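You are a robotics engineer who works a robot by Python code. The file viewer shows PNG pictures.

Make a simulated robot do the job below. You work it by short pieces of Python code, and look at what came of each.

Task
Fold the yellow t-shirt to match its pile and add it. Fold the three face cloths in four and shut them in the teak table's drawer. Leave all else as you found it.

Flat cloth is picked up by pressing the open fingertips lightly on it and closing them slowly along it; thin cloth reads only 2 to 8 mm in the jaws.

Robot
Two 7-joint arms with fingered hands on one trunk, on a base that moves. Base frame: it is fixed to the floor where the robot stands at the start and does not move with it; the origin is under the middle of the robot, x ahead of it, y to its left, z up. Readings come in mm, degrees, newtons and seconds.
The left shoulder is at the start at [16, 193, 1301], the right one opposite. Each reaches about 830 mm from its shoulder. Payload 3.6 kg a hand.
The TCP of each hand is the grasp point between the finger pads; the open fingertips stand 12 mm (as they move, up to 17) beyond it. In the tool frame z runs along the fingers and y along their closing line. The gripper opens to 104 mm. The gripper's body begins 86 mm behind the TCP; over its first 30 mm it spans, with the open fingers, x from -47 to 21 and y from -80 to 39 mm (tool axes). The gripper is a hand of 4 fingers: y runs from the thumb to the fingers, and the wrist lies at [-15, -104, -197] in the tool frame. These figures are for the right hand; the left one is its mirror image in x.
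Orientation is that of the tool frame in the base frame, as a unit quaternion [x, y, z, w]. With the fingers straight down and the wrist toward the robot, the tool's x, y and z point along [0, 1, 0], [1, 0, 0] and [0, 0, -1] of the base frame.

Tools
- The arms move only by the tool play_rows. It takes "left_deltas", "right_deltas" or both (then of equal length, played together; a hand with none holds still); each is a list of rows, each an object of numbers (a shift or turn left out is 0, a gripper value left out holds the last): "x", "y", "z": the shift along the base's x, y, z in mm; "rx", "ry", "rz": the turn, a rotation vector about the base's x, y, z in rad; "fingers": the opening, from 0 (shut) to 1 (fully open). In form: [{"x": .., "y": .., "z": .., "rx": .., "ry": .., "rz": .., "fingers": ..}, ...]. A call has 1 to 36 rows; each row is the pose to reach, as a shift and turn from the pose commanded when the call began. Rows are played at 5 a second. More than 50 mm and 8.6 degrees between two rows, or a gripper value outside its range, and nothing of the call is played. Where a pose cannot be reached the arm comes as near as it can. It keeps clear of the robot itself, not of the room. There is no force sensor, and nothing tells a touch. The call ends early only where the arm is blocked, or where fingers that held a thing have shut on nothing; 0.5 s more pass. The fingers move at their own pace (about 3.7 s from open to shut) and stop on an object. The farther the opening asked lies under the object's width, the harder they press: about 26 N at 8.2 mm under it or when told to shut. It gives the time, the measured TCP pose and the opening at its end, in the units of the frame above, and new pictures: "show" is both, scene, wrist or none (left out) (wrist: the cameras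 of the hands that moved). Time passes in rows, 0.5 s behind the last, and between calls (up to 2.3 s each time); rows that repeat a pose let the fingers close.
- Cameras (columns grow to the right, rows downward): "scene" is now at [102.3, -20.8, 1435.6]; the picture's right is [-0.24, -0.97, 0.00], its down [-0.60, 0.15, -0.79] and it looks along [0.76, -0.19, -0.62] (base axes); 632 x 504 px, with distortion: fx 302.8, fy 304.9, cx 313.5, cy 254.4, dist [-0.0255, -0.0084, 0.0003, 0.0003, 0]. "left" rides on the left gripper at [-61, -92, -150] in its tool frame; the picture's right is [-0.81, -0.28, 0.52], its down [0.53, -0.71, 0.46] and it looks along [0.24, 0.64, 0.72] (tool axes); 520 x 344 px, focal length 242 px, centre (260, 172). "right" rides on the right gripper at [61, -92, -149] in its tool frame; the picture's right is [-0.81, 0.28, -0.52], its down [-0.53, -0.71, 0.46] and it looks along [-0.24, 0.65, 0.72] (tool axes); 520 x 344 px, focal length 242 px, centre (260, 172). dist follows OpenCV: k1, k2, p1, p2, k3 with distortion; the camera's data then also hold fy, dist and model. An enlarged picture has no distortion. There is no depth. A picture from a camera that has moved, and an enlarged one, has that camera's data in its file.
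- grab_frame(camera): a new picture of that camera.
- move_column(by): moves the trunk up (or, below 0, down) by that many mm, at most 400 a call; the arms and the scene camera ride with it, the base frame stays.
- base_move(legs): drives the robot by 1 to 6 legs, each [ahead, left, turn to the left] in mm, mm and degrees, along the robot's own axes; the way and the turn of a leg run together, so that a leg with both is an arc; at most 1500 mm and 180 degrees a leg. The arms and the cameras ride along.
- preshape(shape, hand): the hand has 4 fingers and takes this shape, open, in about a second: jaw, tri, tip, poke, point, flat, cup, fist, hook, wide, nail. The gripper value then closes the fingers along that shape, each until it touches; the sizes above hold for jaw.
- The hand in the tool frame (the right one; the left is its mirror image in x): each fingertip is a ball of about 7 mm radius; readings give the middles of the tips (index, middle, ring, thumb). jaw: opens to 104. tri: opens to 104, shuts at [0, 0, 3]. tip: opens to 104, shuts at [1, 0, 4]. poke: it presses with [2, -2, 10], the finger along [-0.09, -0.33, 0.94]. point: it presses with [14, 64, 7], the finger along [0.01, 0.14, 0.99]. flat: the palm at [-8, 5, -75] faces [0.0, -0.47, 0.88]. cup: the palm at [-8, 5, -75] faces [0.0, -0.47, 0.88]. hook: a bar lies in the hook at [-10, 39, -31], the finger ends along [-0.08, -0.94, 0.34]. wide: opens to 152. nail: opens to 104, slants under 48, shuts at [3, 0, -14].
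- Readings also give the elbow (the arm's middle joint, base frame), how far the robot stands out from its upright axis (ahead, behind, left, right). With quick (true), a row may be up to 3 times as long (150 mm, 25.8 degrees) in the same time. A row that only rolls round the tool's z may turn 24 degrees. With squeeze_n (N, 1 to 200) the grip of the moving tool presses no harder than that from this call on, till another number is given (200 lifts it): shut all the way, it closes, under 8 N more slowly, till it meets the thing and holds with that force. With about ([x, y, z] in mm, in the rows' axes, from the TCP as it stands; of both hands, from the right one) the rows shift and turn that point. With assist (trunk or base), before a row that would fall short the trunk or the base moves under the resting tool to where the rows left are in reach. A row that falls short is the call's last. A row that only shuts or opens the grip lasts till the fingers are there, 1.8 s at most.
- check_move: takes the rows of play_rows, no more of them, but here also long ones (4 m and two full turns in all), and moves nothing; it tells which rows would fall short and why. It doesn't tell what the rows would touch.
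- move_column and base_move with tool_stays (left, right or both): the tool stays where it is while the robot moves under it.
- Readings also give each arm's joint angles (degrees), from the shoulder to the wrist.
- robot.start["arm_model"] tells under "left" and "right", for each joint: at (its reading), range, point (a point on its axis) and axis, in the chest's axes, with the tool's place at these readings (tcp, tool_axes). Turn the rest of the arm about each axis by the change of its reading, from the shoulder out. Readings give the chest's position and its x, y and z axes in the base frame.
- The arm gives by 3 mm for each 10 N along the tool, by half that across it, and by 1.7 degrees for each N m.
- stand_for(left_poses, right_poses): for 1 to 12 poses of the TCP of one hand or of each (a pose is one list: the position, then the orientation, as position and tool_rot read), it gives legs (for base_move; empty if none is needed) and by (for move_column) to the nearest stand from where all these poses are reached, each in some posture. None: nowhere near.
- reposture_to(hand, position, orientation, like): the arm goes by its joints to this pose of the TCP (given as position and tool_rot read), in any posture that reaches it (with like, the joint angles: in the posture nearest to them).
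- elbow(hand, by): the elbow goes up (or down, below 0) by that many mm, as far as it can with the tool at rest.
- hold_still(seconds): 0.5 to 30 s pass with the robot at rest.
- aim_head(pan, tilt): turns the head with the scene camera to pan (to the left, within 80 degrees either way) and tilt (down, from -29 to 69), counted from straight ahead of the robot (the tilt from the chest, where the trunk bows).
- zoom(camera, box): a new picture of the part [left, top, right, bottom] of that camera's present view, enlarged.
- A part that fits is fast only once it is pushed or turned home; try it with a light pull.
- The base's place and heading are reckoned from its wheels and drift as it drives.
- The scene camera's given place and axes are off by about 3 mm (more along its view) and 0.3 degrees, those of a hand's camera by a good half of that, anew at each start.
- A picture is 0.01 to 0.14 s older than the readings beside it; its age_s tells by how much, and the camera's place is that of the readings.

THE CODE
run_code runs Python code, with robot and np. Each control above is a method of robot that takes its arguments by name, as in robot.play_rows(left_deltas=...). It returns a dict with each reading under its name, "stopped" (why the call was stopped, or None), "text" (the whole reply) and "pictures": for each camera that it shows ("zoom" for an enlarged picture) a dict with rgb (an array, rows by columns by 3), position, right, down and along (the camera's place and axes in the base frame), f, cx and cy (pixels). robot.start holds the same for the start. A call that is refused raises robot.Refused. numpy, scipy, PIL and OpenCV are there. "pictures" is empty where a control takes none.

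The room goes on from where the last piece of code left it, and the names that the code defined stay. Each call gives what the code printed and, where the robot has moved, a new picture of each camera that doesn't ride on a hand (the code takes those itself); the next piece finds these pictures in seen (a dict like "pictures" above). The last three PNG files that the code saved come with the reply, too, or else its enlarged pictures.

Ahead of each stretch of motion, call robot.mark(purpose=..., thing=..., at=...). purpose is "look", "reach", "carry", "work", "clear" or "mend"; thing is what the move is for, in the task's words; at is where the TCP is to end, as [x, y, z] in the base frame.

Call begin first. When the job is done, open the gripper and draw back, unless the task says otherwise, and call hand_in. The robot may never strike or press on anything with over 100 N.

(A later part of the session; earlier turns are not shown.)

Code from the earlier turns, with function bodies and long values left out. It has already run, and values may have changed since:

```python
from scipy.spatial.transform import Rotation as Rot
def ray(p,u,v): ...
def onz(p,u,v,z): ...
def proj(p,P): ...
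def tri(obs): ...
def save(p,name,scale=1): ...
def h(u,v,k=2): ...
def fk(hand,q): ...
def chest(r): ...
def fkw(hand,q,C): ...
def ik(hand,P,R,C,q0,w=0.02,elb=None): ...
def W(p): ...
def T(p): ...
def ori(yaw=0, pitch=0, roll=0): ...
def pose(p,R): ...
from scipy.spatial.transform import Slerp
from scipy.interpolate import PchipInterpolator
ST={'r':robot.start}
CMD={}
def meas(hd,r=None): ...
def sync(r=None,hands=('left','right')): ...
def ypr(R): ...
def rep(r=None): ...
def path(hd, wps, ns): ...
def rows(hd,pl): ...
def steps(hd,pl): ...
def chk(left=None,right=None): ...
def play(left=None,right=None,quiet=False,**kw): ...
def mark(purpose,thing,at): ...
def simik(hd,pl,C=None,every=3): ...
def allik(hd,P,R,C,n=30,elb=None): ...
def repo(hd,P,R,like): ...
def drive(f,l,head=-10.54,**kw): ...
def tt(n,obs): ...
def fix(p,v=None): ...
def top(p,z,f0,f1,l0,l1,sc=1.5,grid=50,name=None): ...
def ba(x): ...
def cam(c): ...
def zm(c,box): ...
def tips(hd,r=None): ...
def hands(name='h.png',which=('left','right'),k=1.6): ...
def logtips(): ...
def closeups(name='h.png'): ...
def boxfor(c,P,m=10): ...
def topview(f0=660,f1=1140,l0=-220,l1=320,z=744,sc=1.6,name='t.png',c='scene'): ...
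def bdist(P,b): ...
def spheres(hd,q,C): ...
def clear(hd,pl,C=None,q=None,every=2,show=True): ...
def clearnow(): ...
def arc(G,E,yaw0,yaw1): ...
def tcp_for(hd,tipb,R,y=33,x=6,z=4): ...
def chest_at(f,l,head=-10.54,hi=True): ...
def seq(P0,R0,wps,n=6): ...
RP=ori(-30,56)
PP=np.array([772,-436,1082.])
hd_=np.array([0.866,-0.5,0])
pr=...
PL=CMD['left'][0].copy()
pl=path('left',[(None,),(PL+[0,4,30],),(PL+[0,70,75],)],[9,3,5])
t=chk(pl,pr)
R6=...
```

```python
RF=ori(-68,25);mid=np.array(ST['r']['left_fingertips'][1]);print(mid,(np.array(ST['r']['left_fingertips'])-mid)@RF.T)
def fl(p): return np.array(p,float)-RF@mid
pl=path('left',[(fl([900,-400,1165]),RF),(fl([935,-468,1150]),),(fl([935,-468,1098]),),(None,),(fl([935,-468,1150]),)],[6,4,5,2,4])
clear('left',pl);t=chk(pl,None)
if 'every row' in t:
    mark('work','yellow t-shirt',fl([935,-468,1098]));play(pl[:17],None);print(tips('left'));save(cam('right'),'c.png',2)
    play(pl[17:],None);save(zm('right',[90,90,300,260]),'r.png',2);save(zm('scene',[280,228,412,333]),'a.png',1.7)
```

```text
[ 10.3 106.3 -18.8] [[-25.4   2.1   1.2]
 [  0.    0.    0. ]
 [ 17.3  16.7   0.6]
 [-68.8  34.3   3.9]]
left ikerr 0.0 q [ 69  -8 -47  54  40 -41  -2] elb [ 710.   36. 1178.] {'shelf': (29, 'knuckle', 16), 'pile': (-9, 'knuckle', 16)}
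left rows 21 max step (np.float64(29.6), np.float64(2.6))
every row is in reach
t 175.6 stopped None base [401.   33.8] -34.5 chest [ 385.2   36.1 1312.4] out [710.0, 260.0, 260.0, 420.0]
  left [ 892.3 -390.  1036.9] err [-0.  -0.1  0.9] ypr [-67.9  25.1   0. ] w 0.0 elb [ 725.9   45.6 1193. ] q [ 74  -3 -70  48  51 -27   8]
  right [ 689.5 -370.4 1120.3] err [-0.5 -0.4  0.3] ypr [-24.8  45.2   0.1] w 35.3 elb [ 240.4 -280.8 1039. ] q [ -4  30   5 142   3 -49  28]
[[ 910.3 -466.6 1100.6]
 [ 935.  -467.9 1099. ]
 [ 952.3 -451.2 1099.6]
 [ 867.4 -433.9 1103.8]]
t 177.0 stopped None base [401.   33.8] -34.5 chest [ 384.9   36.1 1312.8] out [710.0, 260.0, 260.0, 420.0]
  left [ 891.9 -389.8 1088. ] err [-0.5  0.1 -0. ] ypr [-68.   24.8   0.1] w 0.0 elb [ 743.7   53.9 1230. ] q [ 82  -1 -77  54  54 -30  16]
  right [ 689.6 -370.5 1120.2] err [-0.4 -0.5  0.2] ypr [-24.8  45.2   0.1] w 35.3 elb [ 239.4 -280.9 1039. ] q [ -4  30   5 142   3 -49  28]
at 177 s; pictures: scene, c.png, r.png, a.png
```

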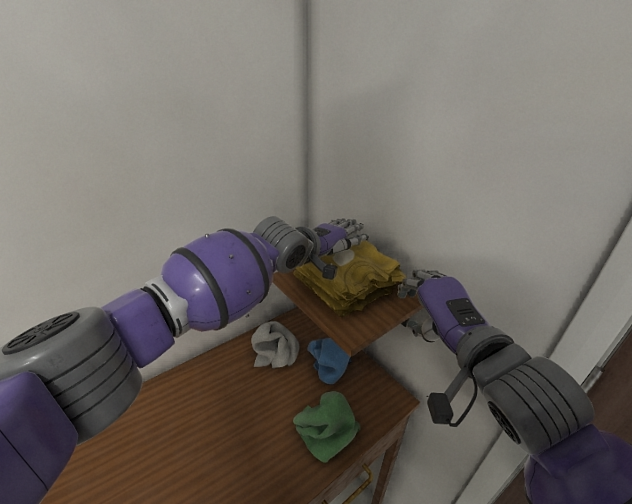

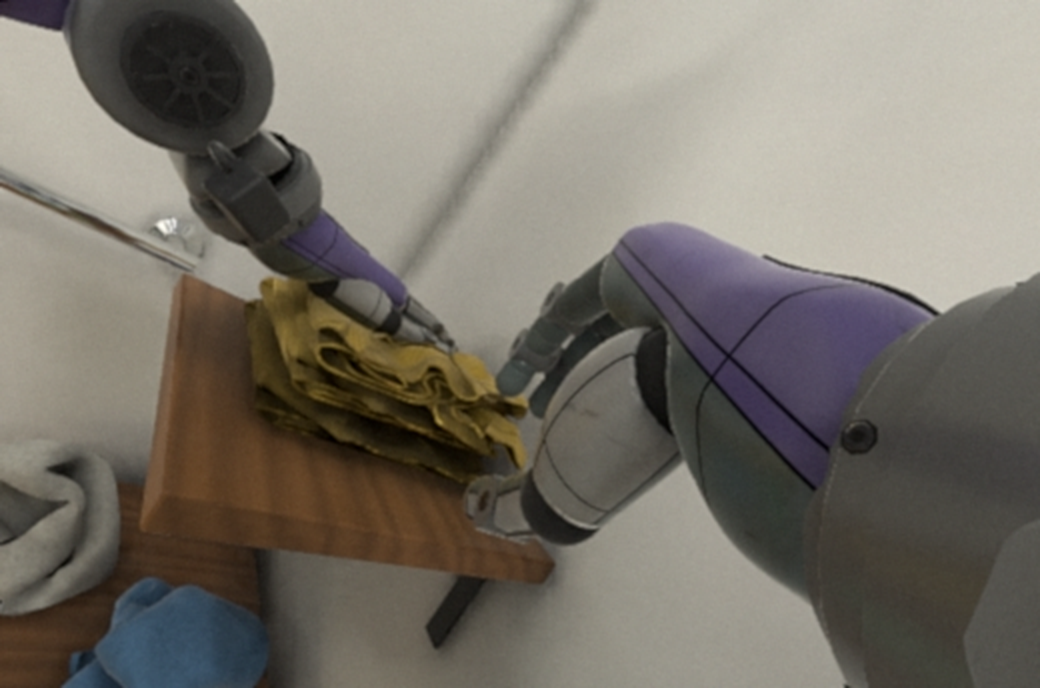

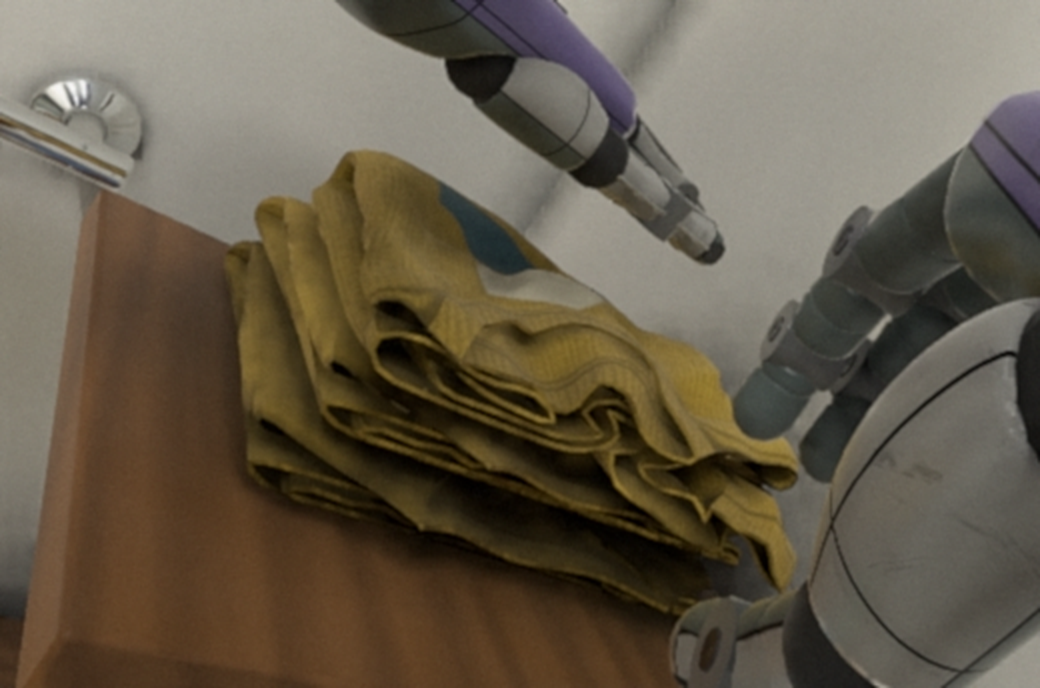

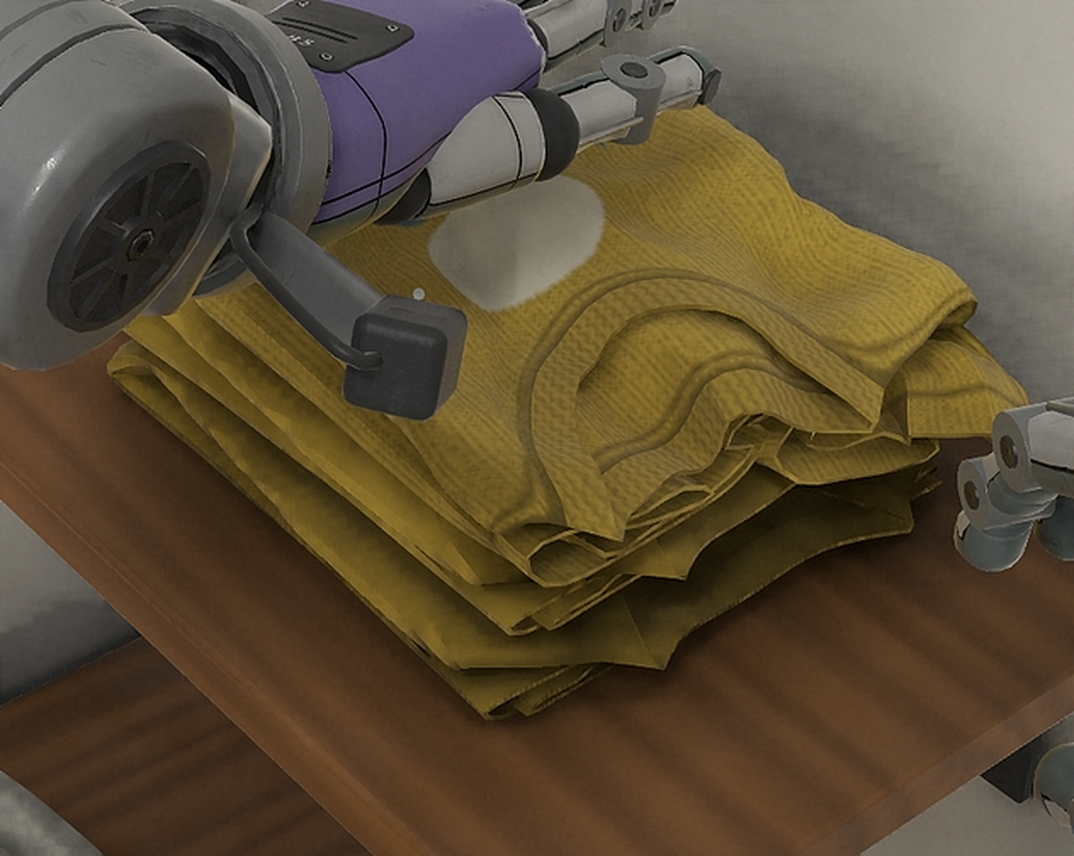

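```python
RF=ori(-80,25)
pl=path('left',[(fl([856,-470,1140]),RF),(fl([850,-470,1098]),),(None,),(fl([850,-465,1150]),),(fl([800,-200,1170]),ori(-65,15))],[5,4,2,4,9])
clear('left',pl);t=chk(pl,None)
if 'every row' in t:
    mark('work','yellow t-shirt',fl([850,-470,1098]));play(pl[:11],None,quiet=True);print(tips('left'));mark('clear','yellow t-shirt',pl[-1][0]);play(pl[11:],None)
    R6=zm('right',[90,90,300,260]);save(R6,'r.png',2);P5=zm('scene',[280,228,412,333]);save(P5,'a.png',1.7);top(P5,1100,720,1040,-560,-260,2.6,name='t.png')
```

```text
left ikerr 0.0 q [ 73  48 -71 131  44 -61  44] elb [ 762.  312. 1223.] {'shelf': (29, 'knuckle', 10), 'pile': (-9, 'knuckle', 10)}
left rows 24 max step (np.float64(48.4), np.float64(2.4))
every row is in reach
[[ 826.1 -463.1 1100.2]
 [ 850.3 -467.9 1099.7]
 [ 870.4 -456.8 1099.1]
 [ 790.2 -422.1 1102.5]]
t 183.3 stopped None base [401.   33.8] -34.5 chest [ 384.7   36.  1312.9] out [500.0, 260.0, 480.0, 420.0]
  left [ 774.4 -114.2 1108.2] err [-0.1  0.6  0.2] ypr [-65.1  15.   -0.2] w 0.0 elb [ 762.5  313.8 1228. ] q [ 74  48 -72 131  44 -60  45]
  right [ 689.6 -370.6 1120.4] err [-0.4 -0.6  0.4] ypr [-24.8  45.2   0.1] w 35.3 elb [ 239.4 -280.9 1039. ] q [ -4  30   5 142   3 -49  28]
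at 183 s; pictures: scene, r.png, a.png, t.png
```

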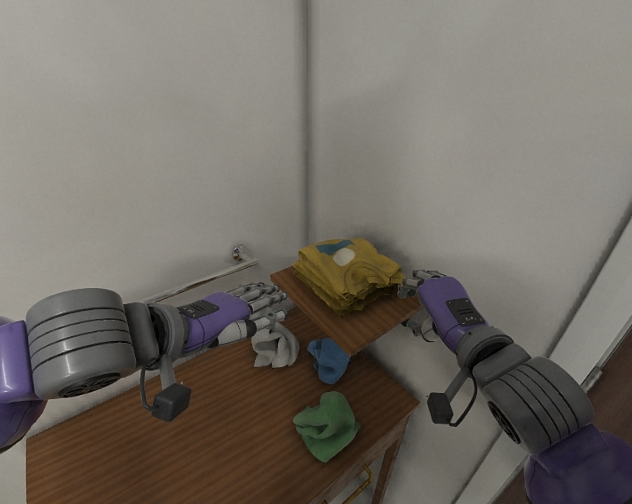

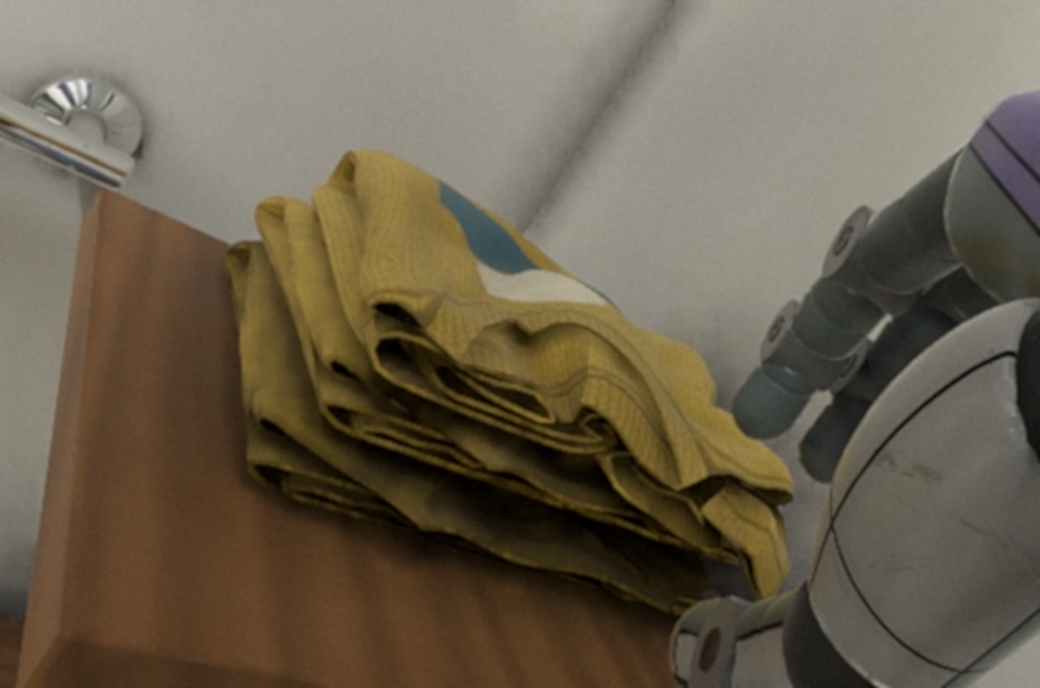

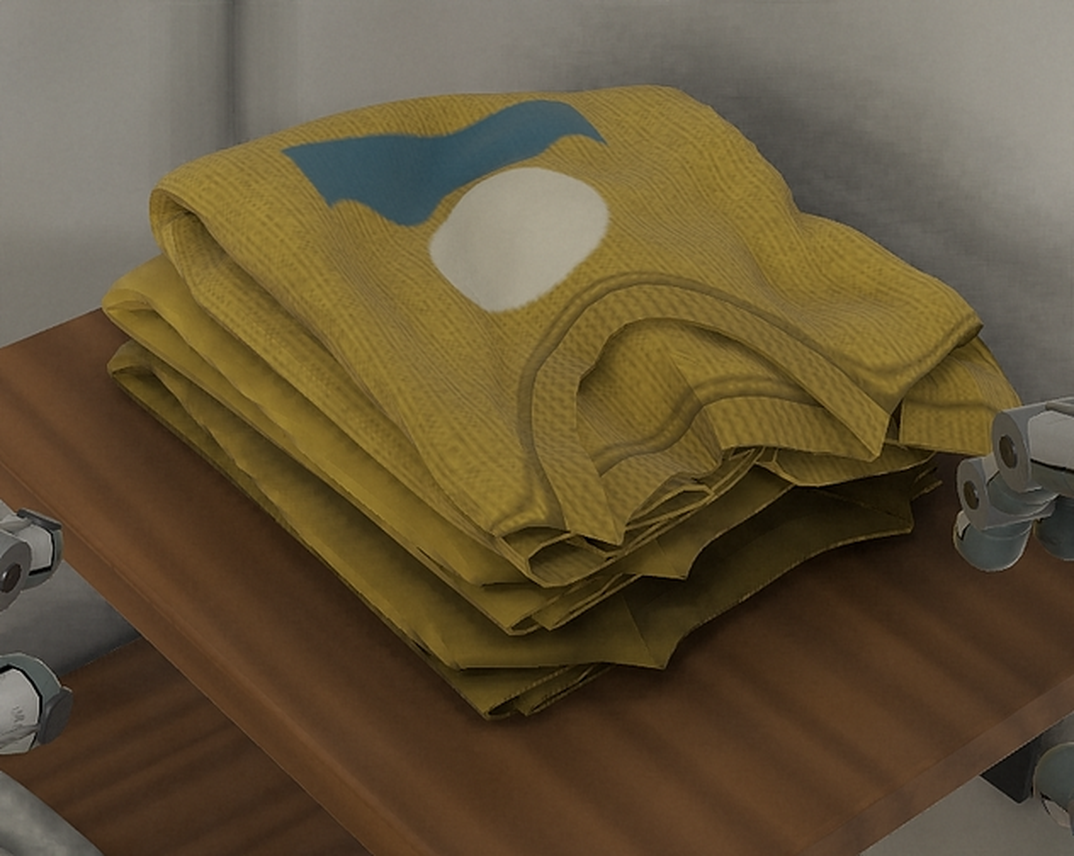

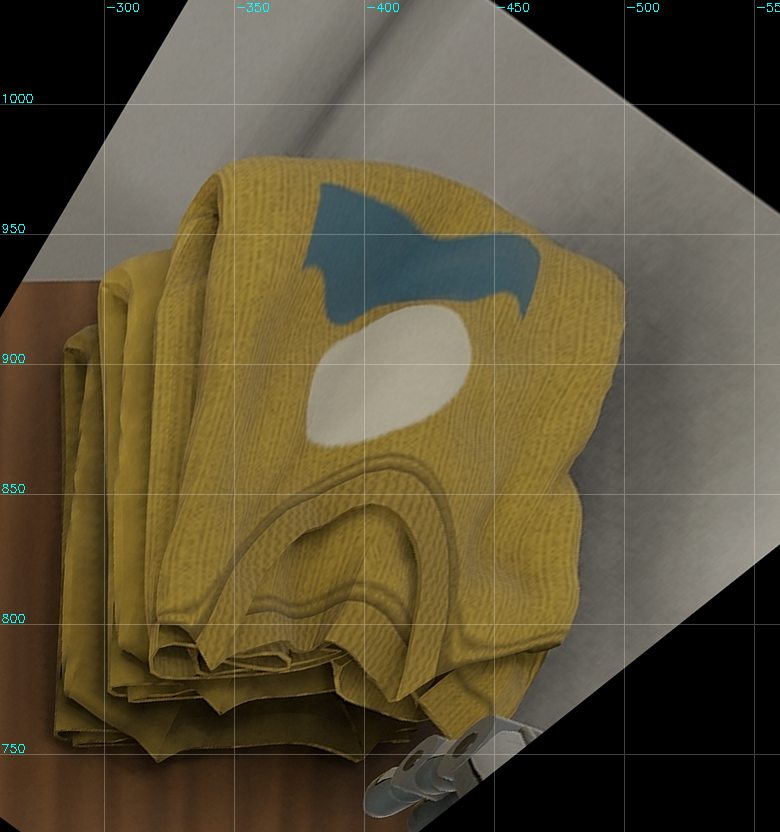

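```python
RF=ori(-58,15);mid=np.array(ST['r']['left_fingertips'][1]);print(mid,(np.array(ST['r']['left_fingertips'])-mid)@RF.T)
pl=path('left',[(fl([870,-390,1165]),RF),(fl([903,-472,1135]),),(fl([905,-473,1093]),),(None,),(fl([932,-471,1093]),),(fl([930,-465,1145]),),(fl([820,-200,1170]),ori(-62,12))],[7,4,4,1,6,4,9])
clear('left',pl);t=chk(pl,None)
if 'every row' in t:
    mark('work','yellow t-shirt',fl([932,-471,1093]));play(pl,None)
    R6=zm('right',[90,90,300,260]);save(R6,'r.png',2);P5=zm('scene',[280,228,412,333]);save(P5,'a.png',1.7);top(P5,1100,720,1040,-560,-260,2.6,name='t.png')
```

```text
[ 11.3 106.3 -18.9] [[-25.2  -3.8   3.3]
 [  0.    0.    0. ]
 [ 12.7  19.4   3.5]
 [-73.2  19.8  13.9]]
left ikerr 0.0 q [ 78  43 -71 132  45 -70  50] elb [ 774.  285. 1234.] {'shelf': (37, 'knuckle', 14), 'pile': (-1, 'knuckle', 14)}
left rows 35 max step (np.float64(51.3), np.float64(1.0))
every row is in reach
Traceback (most recent call last):
  File "code78", line 6, in <module>
    mark('work','yellow t-shirt',fl([932,-471,1093]));play(pl,None)
                                                      ~~~~^^^^^^^^^
  File "code7", line 51, in play
    a,b=steps(hd,pl); assert kw.get('quick') or (a<=50 and b<=8.6),(hd,a,b)
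                             ^^^^^^^^^^^^^^^^^^^^^^^^^^^^^^^^^^^^^
AssertionError: ('left', np.float64(51.3), np.float64(1.0))
at 183 s; pictures: scene
```

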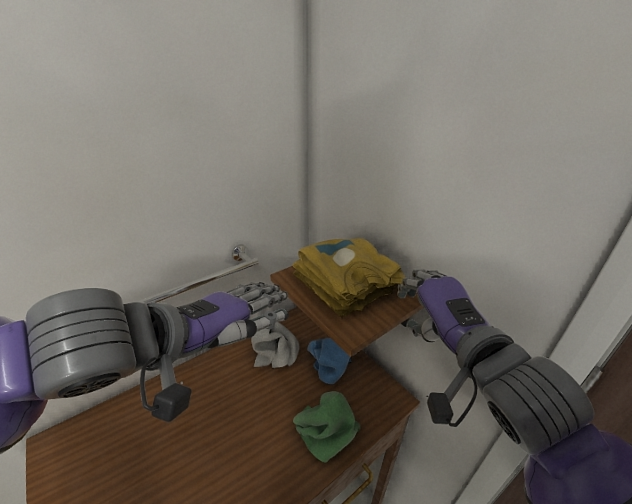

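```python
from scipy.interpolate import CubicHermiteSpline
def path(hd,wps,ns,ease=0.35):
    P=[CMD[hd][0]];Rs=[CMD[hd][1]];G=[CMD[hd][2]]
    for w in wps:
        P.append(P[-1] if w[0] is None else np.array(w[0],float));Rs.append(Rs[-1] if len(w)<2 or w[1] is None else w[1]);G.append(G[-1] if len(w)<3 or w[2] is None else w[2])
    t=np.concatenate([[0],np.cumsum(ns)]);tt_=np.arange(1,t[-1]+1);P=np.array(P)
    D=PchipInterpolator(t,P).derivative()(t);D[0]=(P[1]-P[0])/(t[1]-t[0])*(1-ease);D[-1]=(P[-1]-P[-2])/(t[-1]-t[-2])*(1-ease)
    PP=CubicHermiteSpline(t,P,D)(tt_)
    RR=Slerp(t,Rot.from_matrix(np.array(Rs)))(tt_).as_matrix();GG=np.interp(tt_,t,G)
    return [(PP[i],RR[i],float(GG[i])) for i in range(len(tt_))]
pl=path('left',[(fl([870,-390,1165]),RF),(fl([903,-472,1135]),),(fl([905,-473,1093]),),(None,),(fl([932,-471,1093]),),(fl([930,-465,1145]),),(fl([820,-200,1170]),ori(-62,12))],[7,4,4,1,6,4,10])
t=chk(pl,None)
if 'every row' in t:
    mark('work','yellow t-shirt',fl([932,-471,1093]));play(pl,None)
    R6=zm('right',[90,90,300,260]);save(R6,'r.png',2);P5=zm('scene',[280,228,412,333]);save(P5,'a.png',1.7);top(P5,1100,720,1040,-560,-260,2.6,name='t.png')
```

```text
left rows 36 max step (np.float64(38.2), np.float64(1.0))
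every row is in reach
t 191.1 stopped None base [401.   33.7] -34.5 chest [ 385.4   35.6 1312.4] out [500.0, 260.0, 460.0, 420.0]
  left [ 758.1 -122.2 1123.9] err [-0.5  0.9 -0.3] ypr [-62.   12.    0.1] w 0.0 elb [ 779.2  289.4 1261. ] q [ 85  44 -79 133  46 -66  55]
  right [ 689.8 -370.8 1120.3] err [-0.2 -0.8  0.3] ypr [-24.8  45.2   0.1] w 35.3 elb [ 240.4 -280.8 1039. ] q [ -4  30   5 142   3 -49  28]
at 191 s; pictures: scene, r.png, a.png, t.png
```

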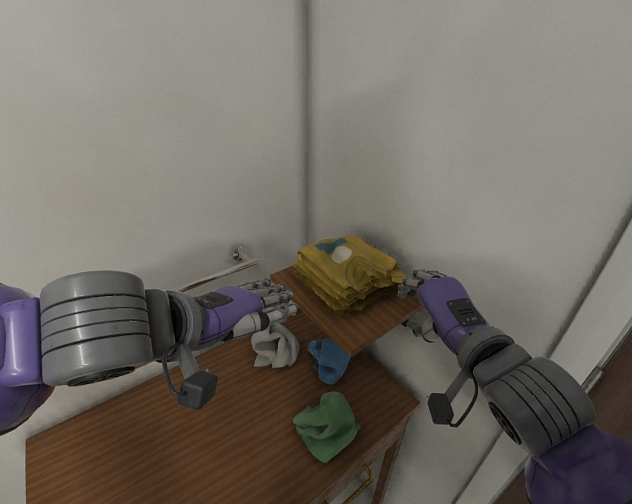

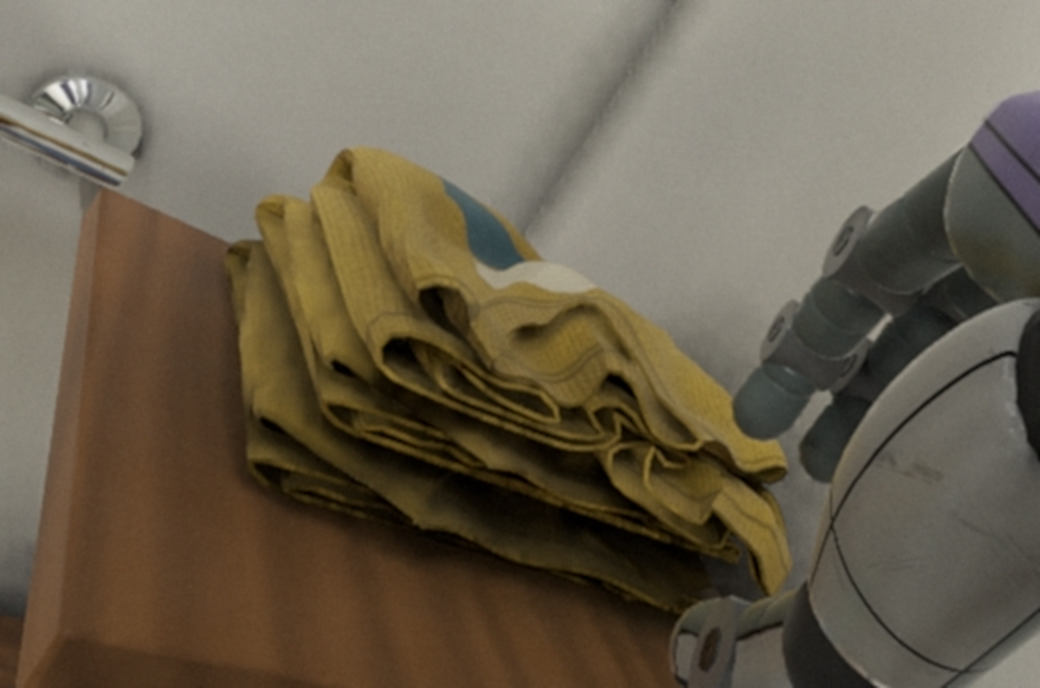

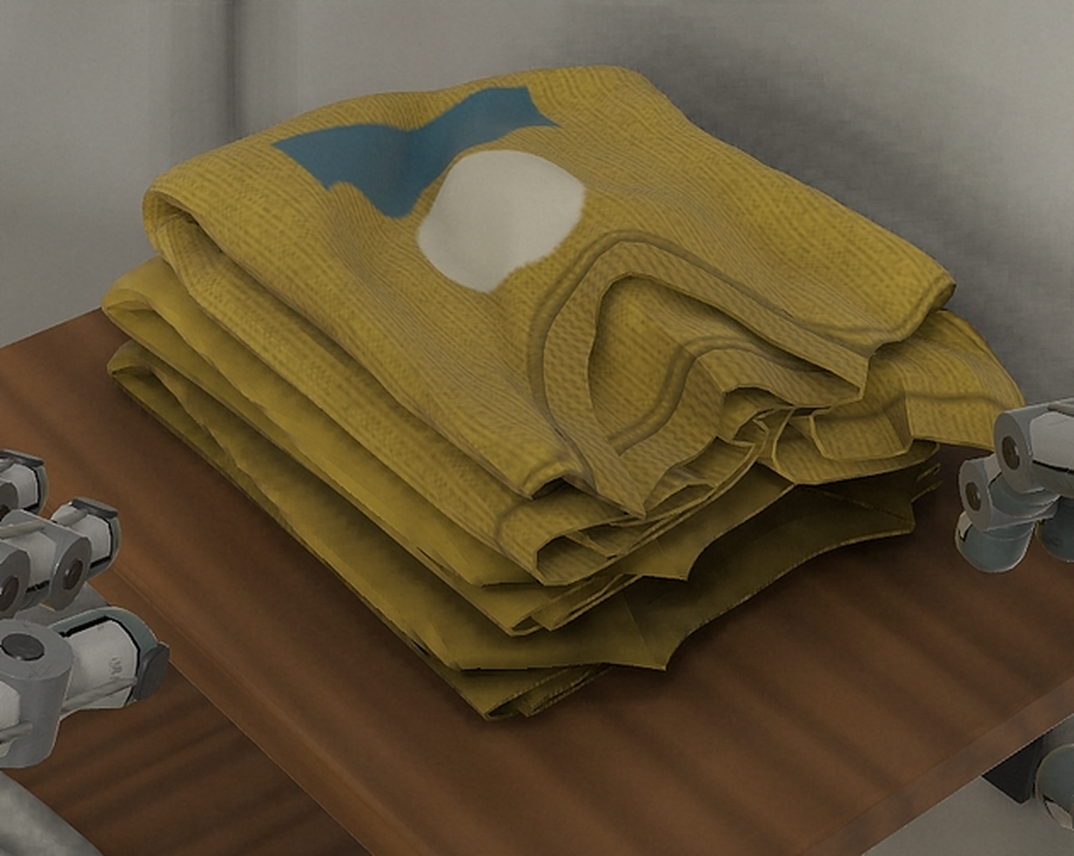

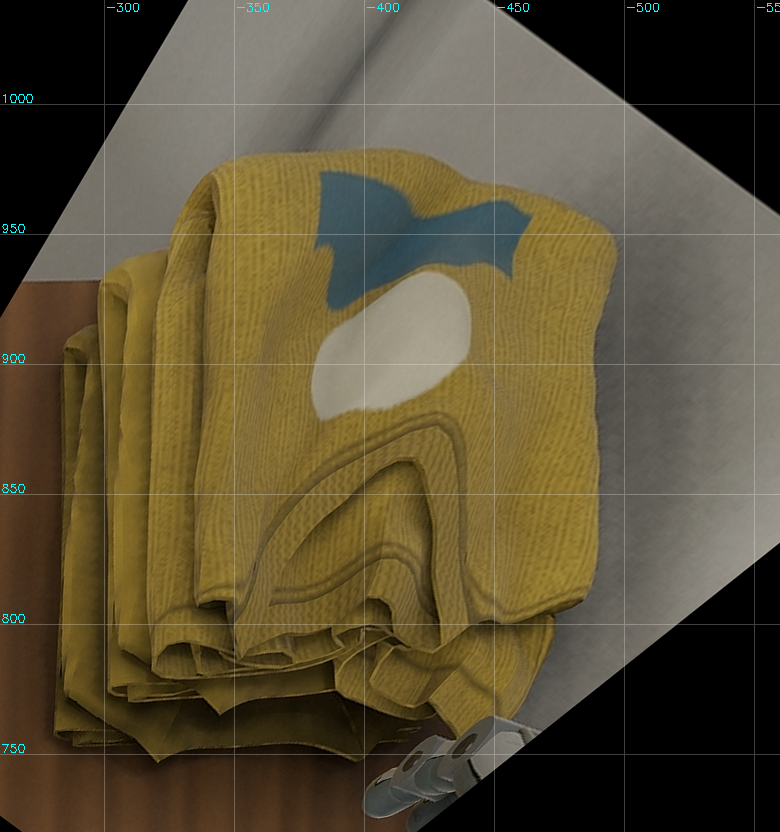

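```python
SG=zm('scene',[282,385,372,468]);SW=zm('scene',[243,315,313,372]);SB=zm('scene',[295,330,362,388]);LC=cam('left')
save(SG,'a.png',1.5);save(np.hstack([SW['rgb'],SB['rgb']]),'b.png',1.3);save(LC,'l.png',2)
```

```text
at 191 s; pictures: a.png, b.png, l.png
```

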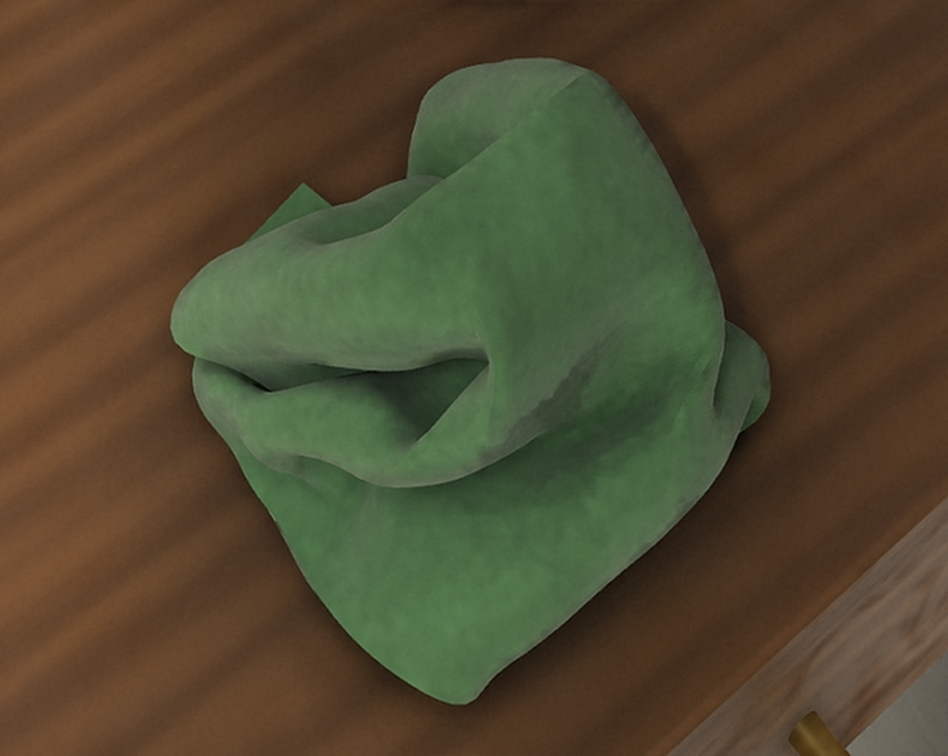

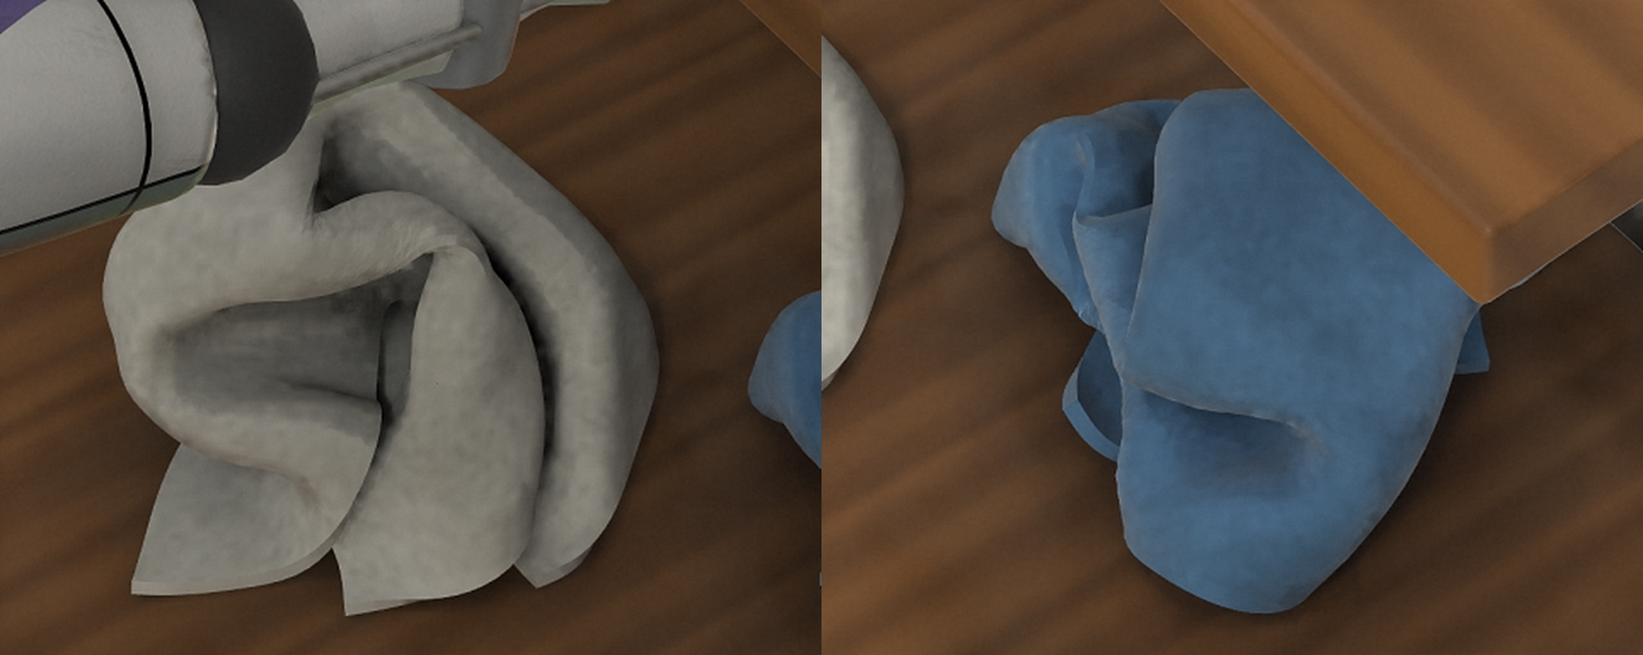

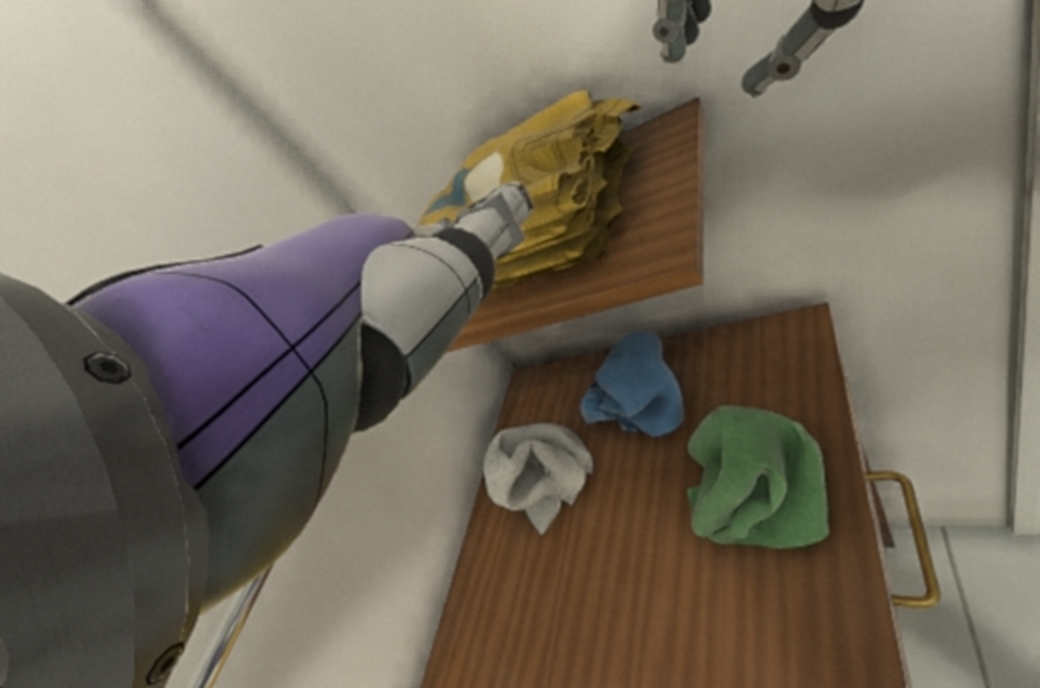

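```python
def before(P,R_,f,l,head):
    x,y,h0=ST['r']['robot x, y, heading'];b0=T([x,y,0]);Rz=Rot.from_euler('z',h0-head,degrees=True).as_matrix()
    return Rz@(np.array(P,float)-[f,l,0])+b0,Rz@R_
mark('reach','face cloths',[860,60,860])
r=robot.preshape(shape='jaw',hand='left');ST['r']=r;CMD['left'][2]=1.0
NS=(410,-10,-15)
Pr,Rr=before([790,-120,1060],ori(5,15),*NS);Pl,Rl=before([870,110,1050],ori(-45,8),*NS);print(Pr,Pl)
pr=path('right',[([700,-260,1120],ori(-20,30),0.3),(Pr,Rr,0.3)],[6,6]);pl=path('left',[(Pl,Rl,0.4)],[12])
clear('left',pl);b,q=clear('right',pr);t=chk(pl,pr)
```

```text
[ 722.5 -196.7 1060. ] [ 874.7   -6.6 1050. ]
left ikerr 0.0 q [ 81  64 -85 116  67 -40  17] elb [ 731.  387. 1265.] {}
right ikerr 36.8 q [  9 -21 -10 140 -13 -90 -16] elb [ 402.  -55. 1021.] {}
left rows 12 max step (np.float64(17.6), np.float64(0.4))
right rows 12 max step (np.float64(21.1), np.float64(2.7))
right hand would fall short: row 2, 3, 4, 5, 6, 7, 8, 9, 10, 11, 12 (row 2: joint 4 at its end (1 is at the shoulder); short by 15.0 mm and 2.0 degrees; another posture of the arm reaches the last pose; with assist the robot looks for a place from which the rows are in reach)
at 192 s; pictures: scene
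```

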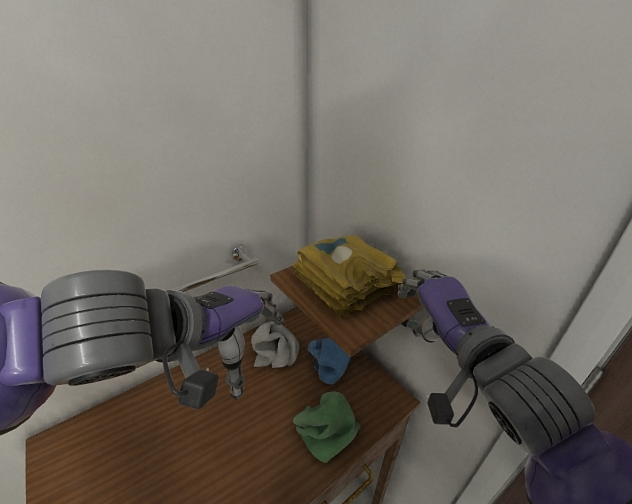

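```python
Pr,Rr=before([860,-90,1050],ori(5,10),*NS);Pl,Rl=before([850,190,1050],ori(-45,8),*NS);print(Pr,Pl)
pr=path('right',[([722,-350,1125],ori(-20,30),0.3),([760,-255,1110],ori(-16,16),0.3),(Pr,Rr,0.3)],[4,5,5]);pl=path('left',[(Pl+[-20,-10,20],Rl,0.6),(Pl,Rl,0.4)],[8,6])
clear('left',pl);b,q=clear('right',pr,every=1);t=chk(pl,pr)
if 'every row' in t:
    play(pl,pr)
    r=drive(*NS);clearnow()
```

```text
[ 798.5 -191.8 1050. ] [ 882.5   75.5 1050. ]
left ikerr 0.0 q [ 79  77 -84 116  83 -36  -2] elb [ 686.  440. 1281.] {}
right ikerr 0.0 q [ 36  14 -35 121   6 -94  31] elb [ 454. -271. 1051.] {'shelf': (69, 'knuckle', 13)}
left rows 14 max step (np.float64(35.9), np.float64(0.6))
right rows 14 max step (np.float64(24.1), np.float64(4.0))
every row is in reach
t 195.6 stopped None base [401.   33.7] -34.5 chest [ 385.2   35.8 1312.4] out [510.0, 260.0, 560.0, 320.0]
  left [ 882.4   76.2 1049.9] err [-0.1  0.7 -0.1] ypr [-64.4   8.1  -0.1] w 40.3 elb [ 684.9  440.7 1279. ] q [ 76  78 -81 116  82 -36  -3]
  right [ 798.9 -192.3 1050.1] err [ 0.4 -0.5  0.1] ypr [-14.7  10.3   0.1] w 29.3 elb [ 452.5 -272.8 1052. ] q [ 36  15 -35 121   6 -93  32]
t 197.2 stopped None base [409.3  -6.4] -14.6 chest [ 393.3   -9.6 1312.4] out [510.0, 260.0, 560.0, 320.0]
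  left [ 847.6  196.1 1049.9] err [0. 0. 0.] ypr [-44.7   8.1  -0.3] w 41.0 elb [ 538.8  471.5 1279. ] q [ 76  78 -81 116  82 -36  -3]
  right [ 859.6  -85.  1050.3] err [0. 0. 0.] ypr [ 5.1 10.3  0.1] w 29.3 elb [ 561.3 -278.1 1052. ] q [ 36  15 -35 121   6 -93  32]
left {}
right {}
at 197 s; pictures: scene
```

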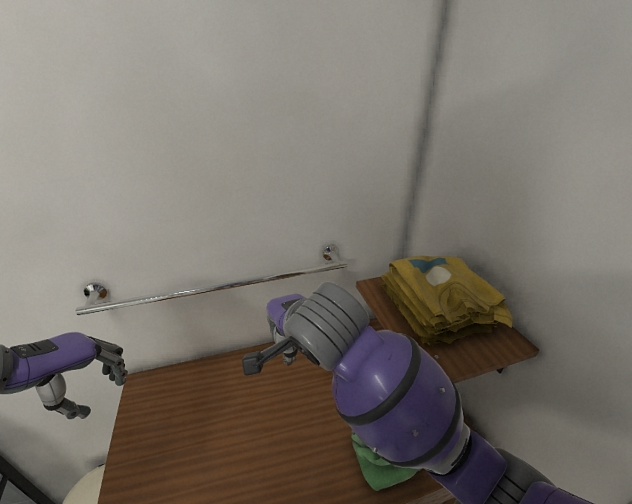

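```python
r=robot.move_column(by=-180);sync(r);rep();clearnow()
r=robot.elbow(hand='left',by=-170);sync(r)
r=robot.aim_head(pan=0,tilt=48);sync(r);rep()
for n,uv in dict(A=(132,588),B=(345,612),C=(538,586),Ae1=(180,443),Ae2=(290,575),Be1=(333,550),Be2=(430,597)).items(): print(n,T(onz(SW,*h(*uv,1.3),744)))
hs=hands()
top(hs[0],744,900,1140,-380,-140,3,name='a.png');top(SW,744,900,1140,-380,-140,3,name='b.png');
```

```text
t 199.9 stopped None base [409.3  -6.6] -14.6 chest [ 468.3  -15.7 1129.6] out [510.0, 270.0, 570.0, 260.0]
  left [847.9 195.3 871.2] err [0. 0. 0.] ypr [-44.7   7.8  -0. ] w 41.0 elb [ 551.8  484.1 1108. ] q [ 61  89 -44 131  78 -35   4]
  right [859.3 -85.6 871.3] err [0. 0. 0.] ypr [ 4.9 10.2  0.3] w 29.3 elb [ 572.5 -217.9  823. ] q [  46    3  -29  136   -7 -103   18]
left {}
right {'table': (56, 'elbow')}
t 203.3 stopped None base [409.3  -6.6] -14.6 chest [ 468.3  -15.7 1130. ] out [510.0, 270.0, 530.0, 260.0]
  left [848.  195.9 869.7] err [0. 0. 0.] ypr [-44.6   7.9   0. ] w 41.0 elb [532.4 429.6 940. ] q [ 27  54   9 131  71 -71  -9]
  right [859.6 -85.7 870.4] err [0. 0. 0.] ypr [ 4.9 10.1  0.3] w 29.3 elb [ 571.5 -218.1  823. ] q [  46    3  -28  136   -7 -102   18]
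A [1027.7 -214.4  744. ]
B [ 991.1 -252.9  744. ]
C [ 969.9 -294.5  744. ]
Ae1 [1060.3 -244.1  744. ]
Ae2 [1008.4 -247.3  744. ]
Be1 [1008.6 -259.4  744. ]
Be2 [ 982.7 -271.6  744. ]
at 203 s; pictures: scene, h.png, a.png, b.png
```

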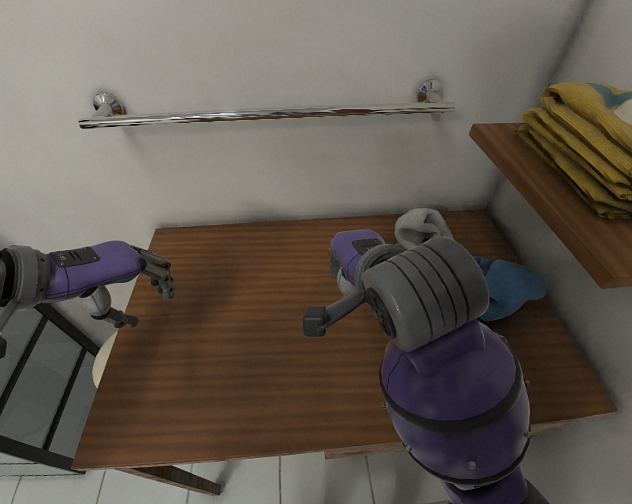

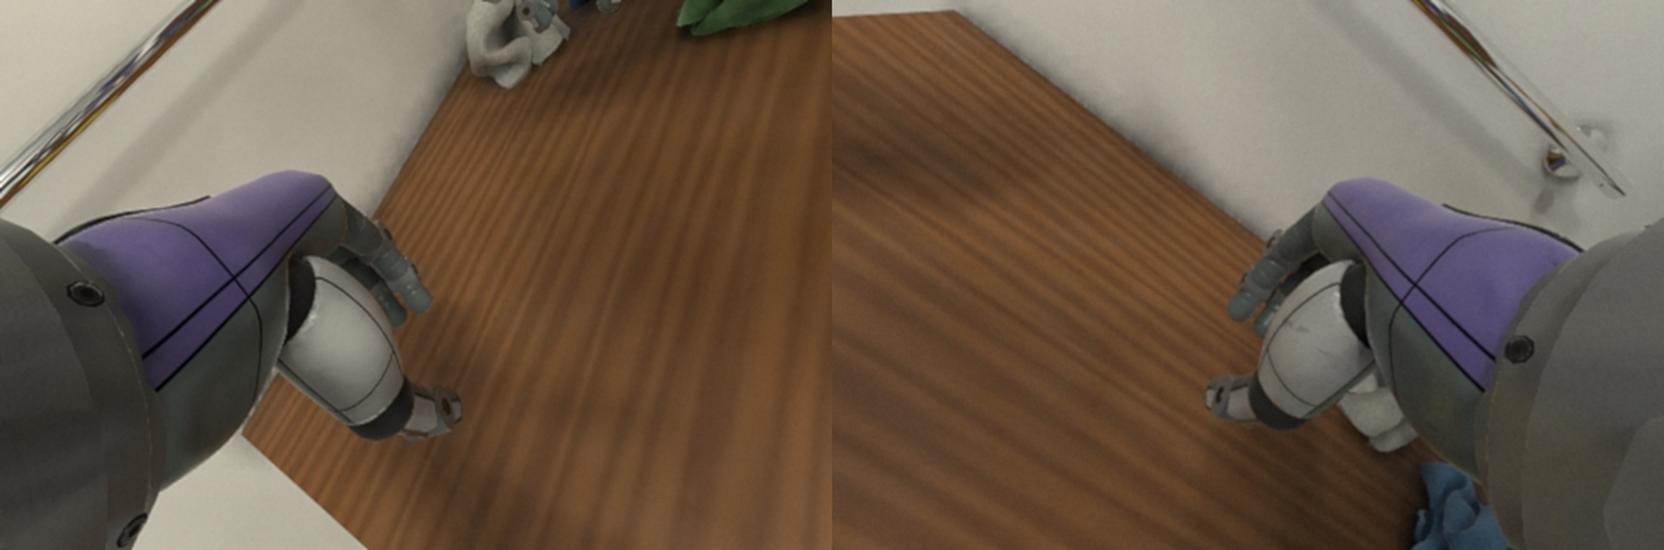

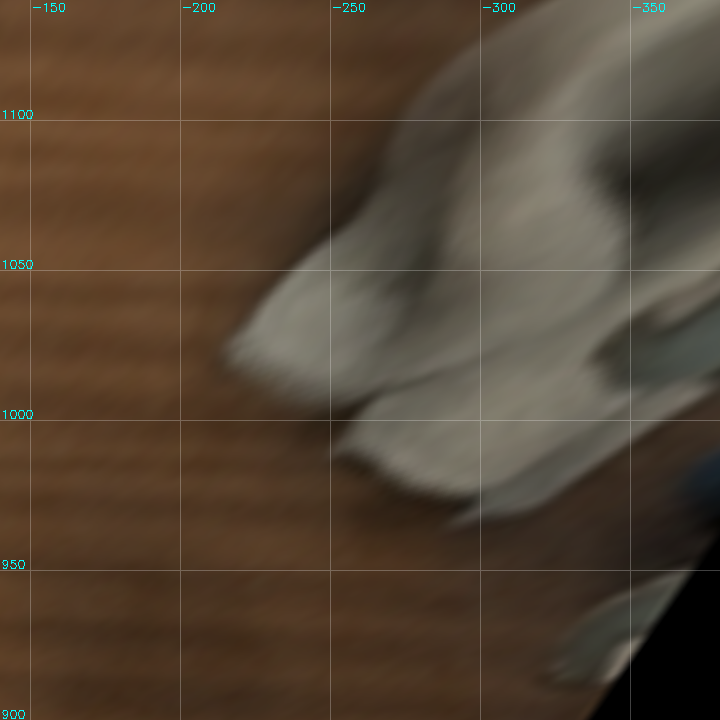

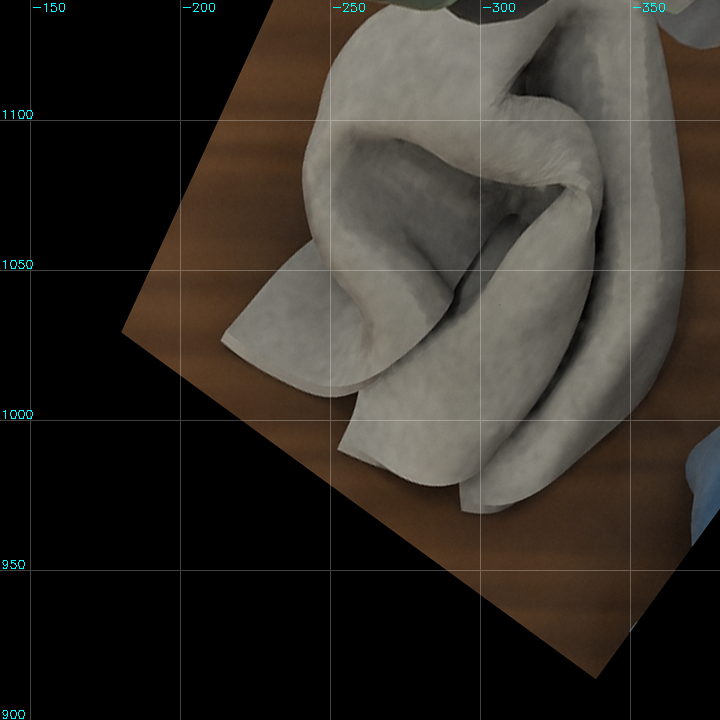

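```python
GA=np.array([1031,-226,752.]);RA=ori(-58,3)
pl=path('left',[([930,10,850],ori(-52,6),0.33),(GA+[-8,8,30],RA,0.3),(GA,)],[8,9,4])
pr=path('right',[([800,-260,890],ori(-15,18),0.3),([800,-330,880],ori(-20,20),0.3)],[10,11])
clear('left',pl);b,q=clear('right',pr,every=1);t=chk(pl,None)
print(robot.stand_for(left_poses=[pose(GA,RA),pose(GA,ori(-75,3))])['text'])
```

```text
left ikerr 0.0 q [ 90 -17 -41  31  43 -50 -25] elb [752.  49. 985.] {'wallB': (67, 'knuckle', 20), 'bar': (59, 'wrist', 16), 'table': (37, 'knuckle', 20)}
right ikerr 61.8 q [ 44 -21  35 142   0 -89 -29] elb [ 563. -119.  834.] {'shelf': (-41, 'wrist', 12), 'pile': (34, 'flange', 13), 'table': (61, 'elbow', 0)}
left rows 21 max step (np.float64(35.8), np.float64(1.0))
left hand would fall short: row 20, 21 (row 20: the arm would meet the other arm; short by 8.0 mm and 0.0 degrees; the last pose is in reach with the trunk moved by -100.0 mm; with assist the robot looks for a place from which the rows are in reach)
legs: [[75.0, -75.0, 0.0]]
by: -100.0
at 203 s; pictures: scene
```

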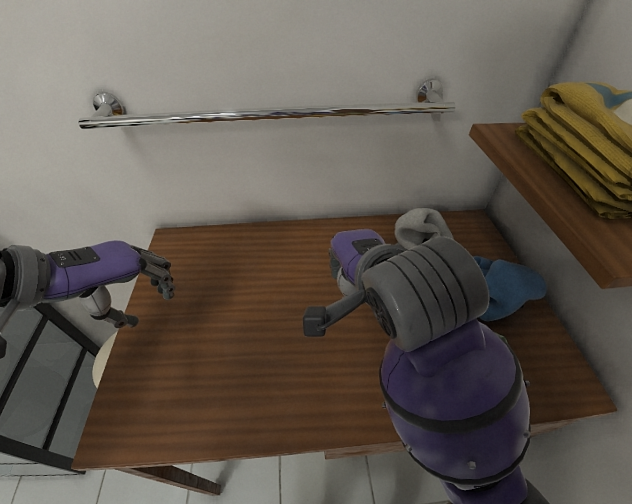

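```python
RA=ori(-65,3);GA=np.array([1033,-228,752.])
pr=path('right',[([960,-160,850],ori(-35,8),0.28),(GA+[-5,6,28],RA,0.26)],[7,8])
b,q=clear('right',pr,every=1);t=chk(None,pr)
if 'every row' in t and b['shelf'][0]>10:
    mark('reach','white face cloth',GA);play(None,pr);print(tips('right'))
    a=cam('right');save(a,'r.png',2);q_=zm('scene',[330,190,500,300]);save(q_,'s.png',1.5);top(a,744,960,1100,-300,-160,4,name='t.png')
```

```text
right ikerr 0.0 q [ 71  -8 -12  71 -37 -97  66] elb [ 691. -176.  898.] {'bar': (68, 'wrist', 14), 'table': (43, 'elbow', 5)}
right rows 15 max step (np.float64(20.5), np.float64(5.7))
every row is in reach
t 206.6 stopped None base [409.4  -6.6] -14.6 chest [ 468.4  -15.7 1130.4] out [670.0, 270.0, 530.0, 260.0]
  left [848.1 195.9 869.5] err [ 0.1  0.  -0.2] ypr [-44.6   7.9   0. ] w 41.0 elb [532.4 429.6 940. ] q [ 27  54   9 131  71 -71  -9]
  right [1028.7 -221.9  779.4] err [ 0.7  0.1 -0.6] ypr [-65.1   3.4  -0.3] w 25.8 elb [ 698.8 -207.7  904. ] q [  73   -1  -23   70  -26 -101   73]
[[1042.7 -237.9  777.4]
 [1027.4 -245.4  776.9]
 [1012.6 -252.6  780.9]
 [1019.7 -201.9  775.2]]
at 207 s; pictures: scene, r.png, s.png, t.png
```

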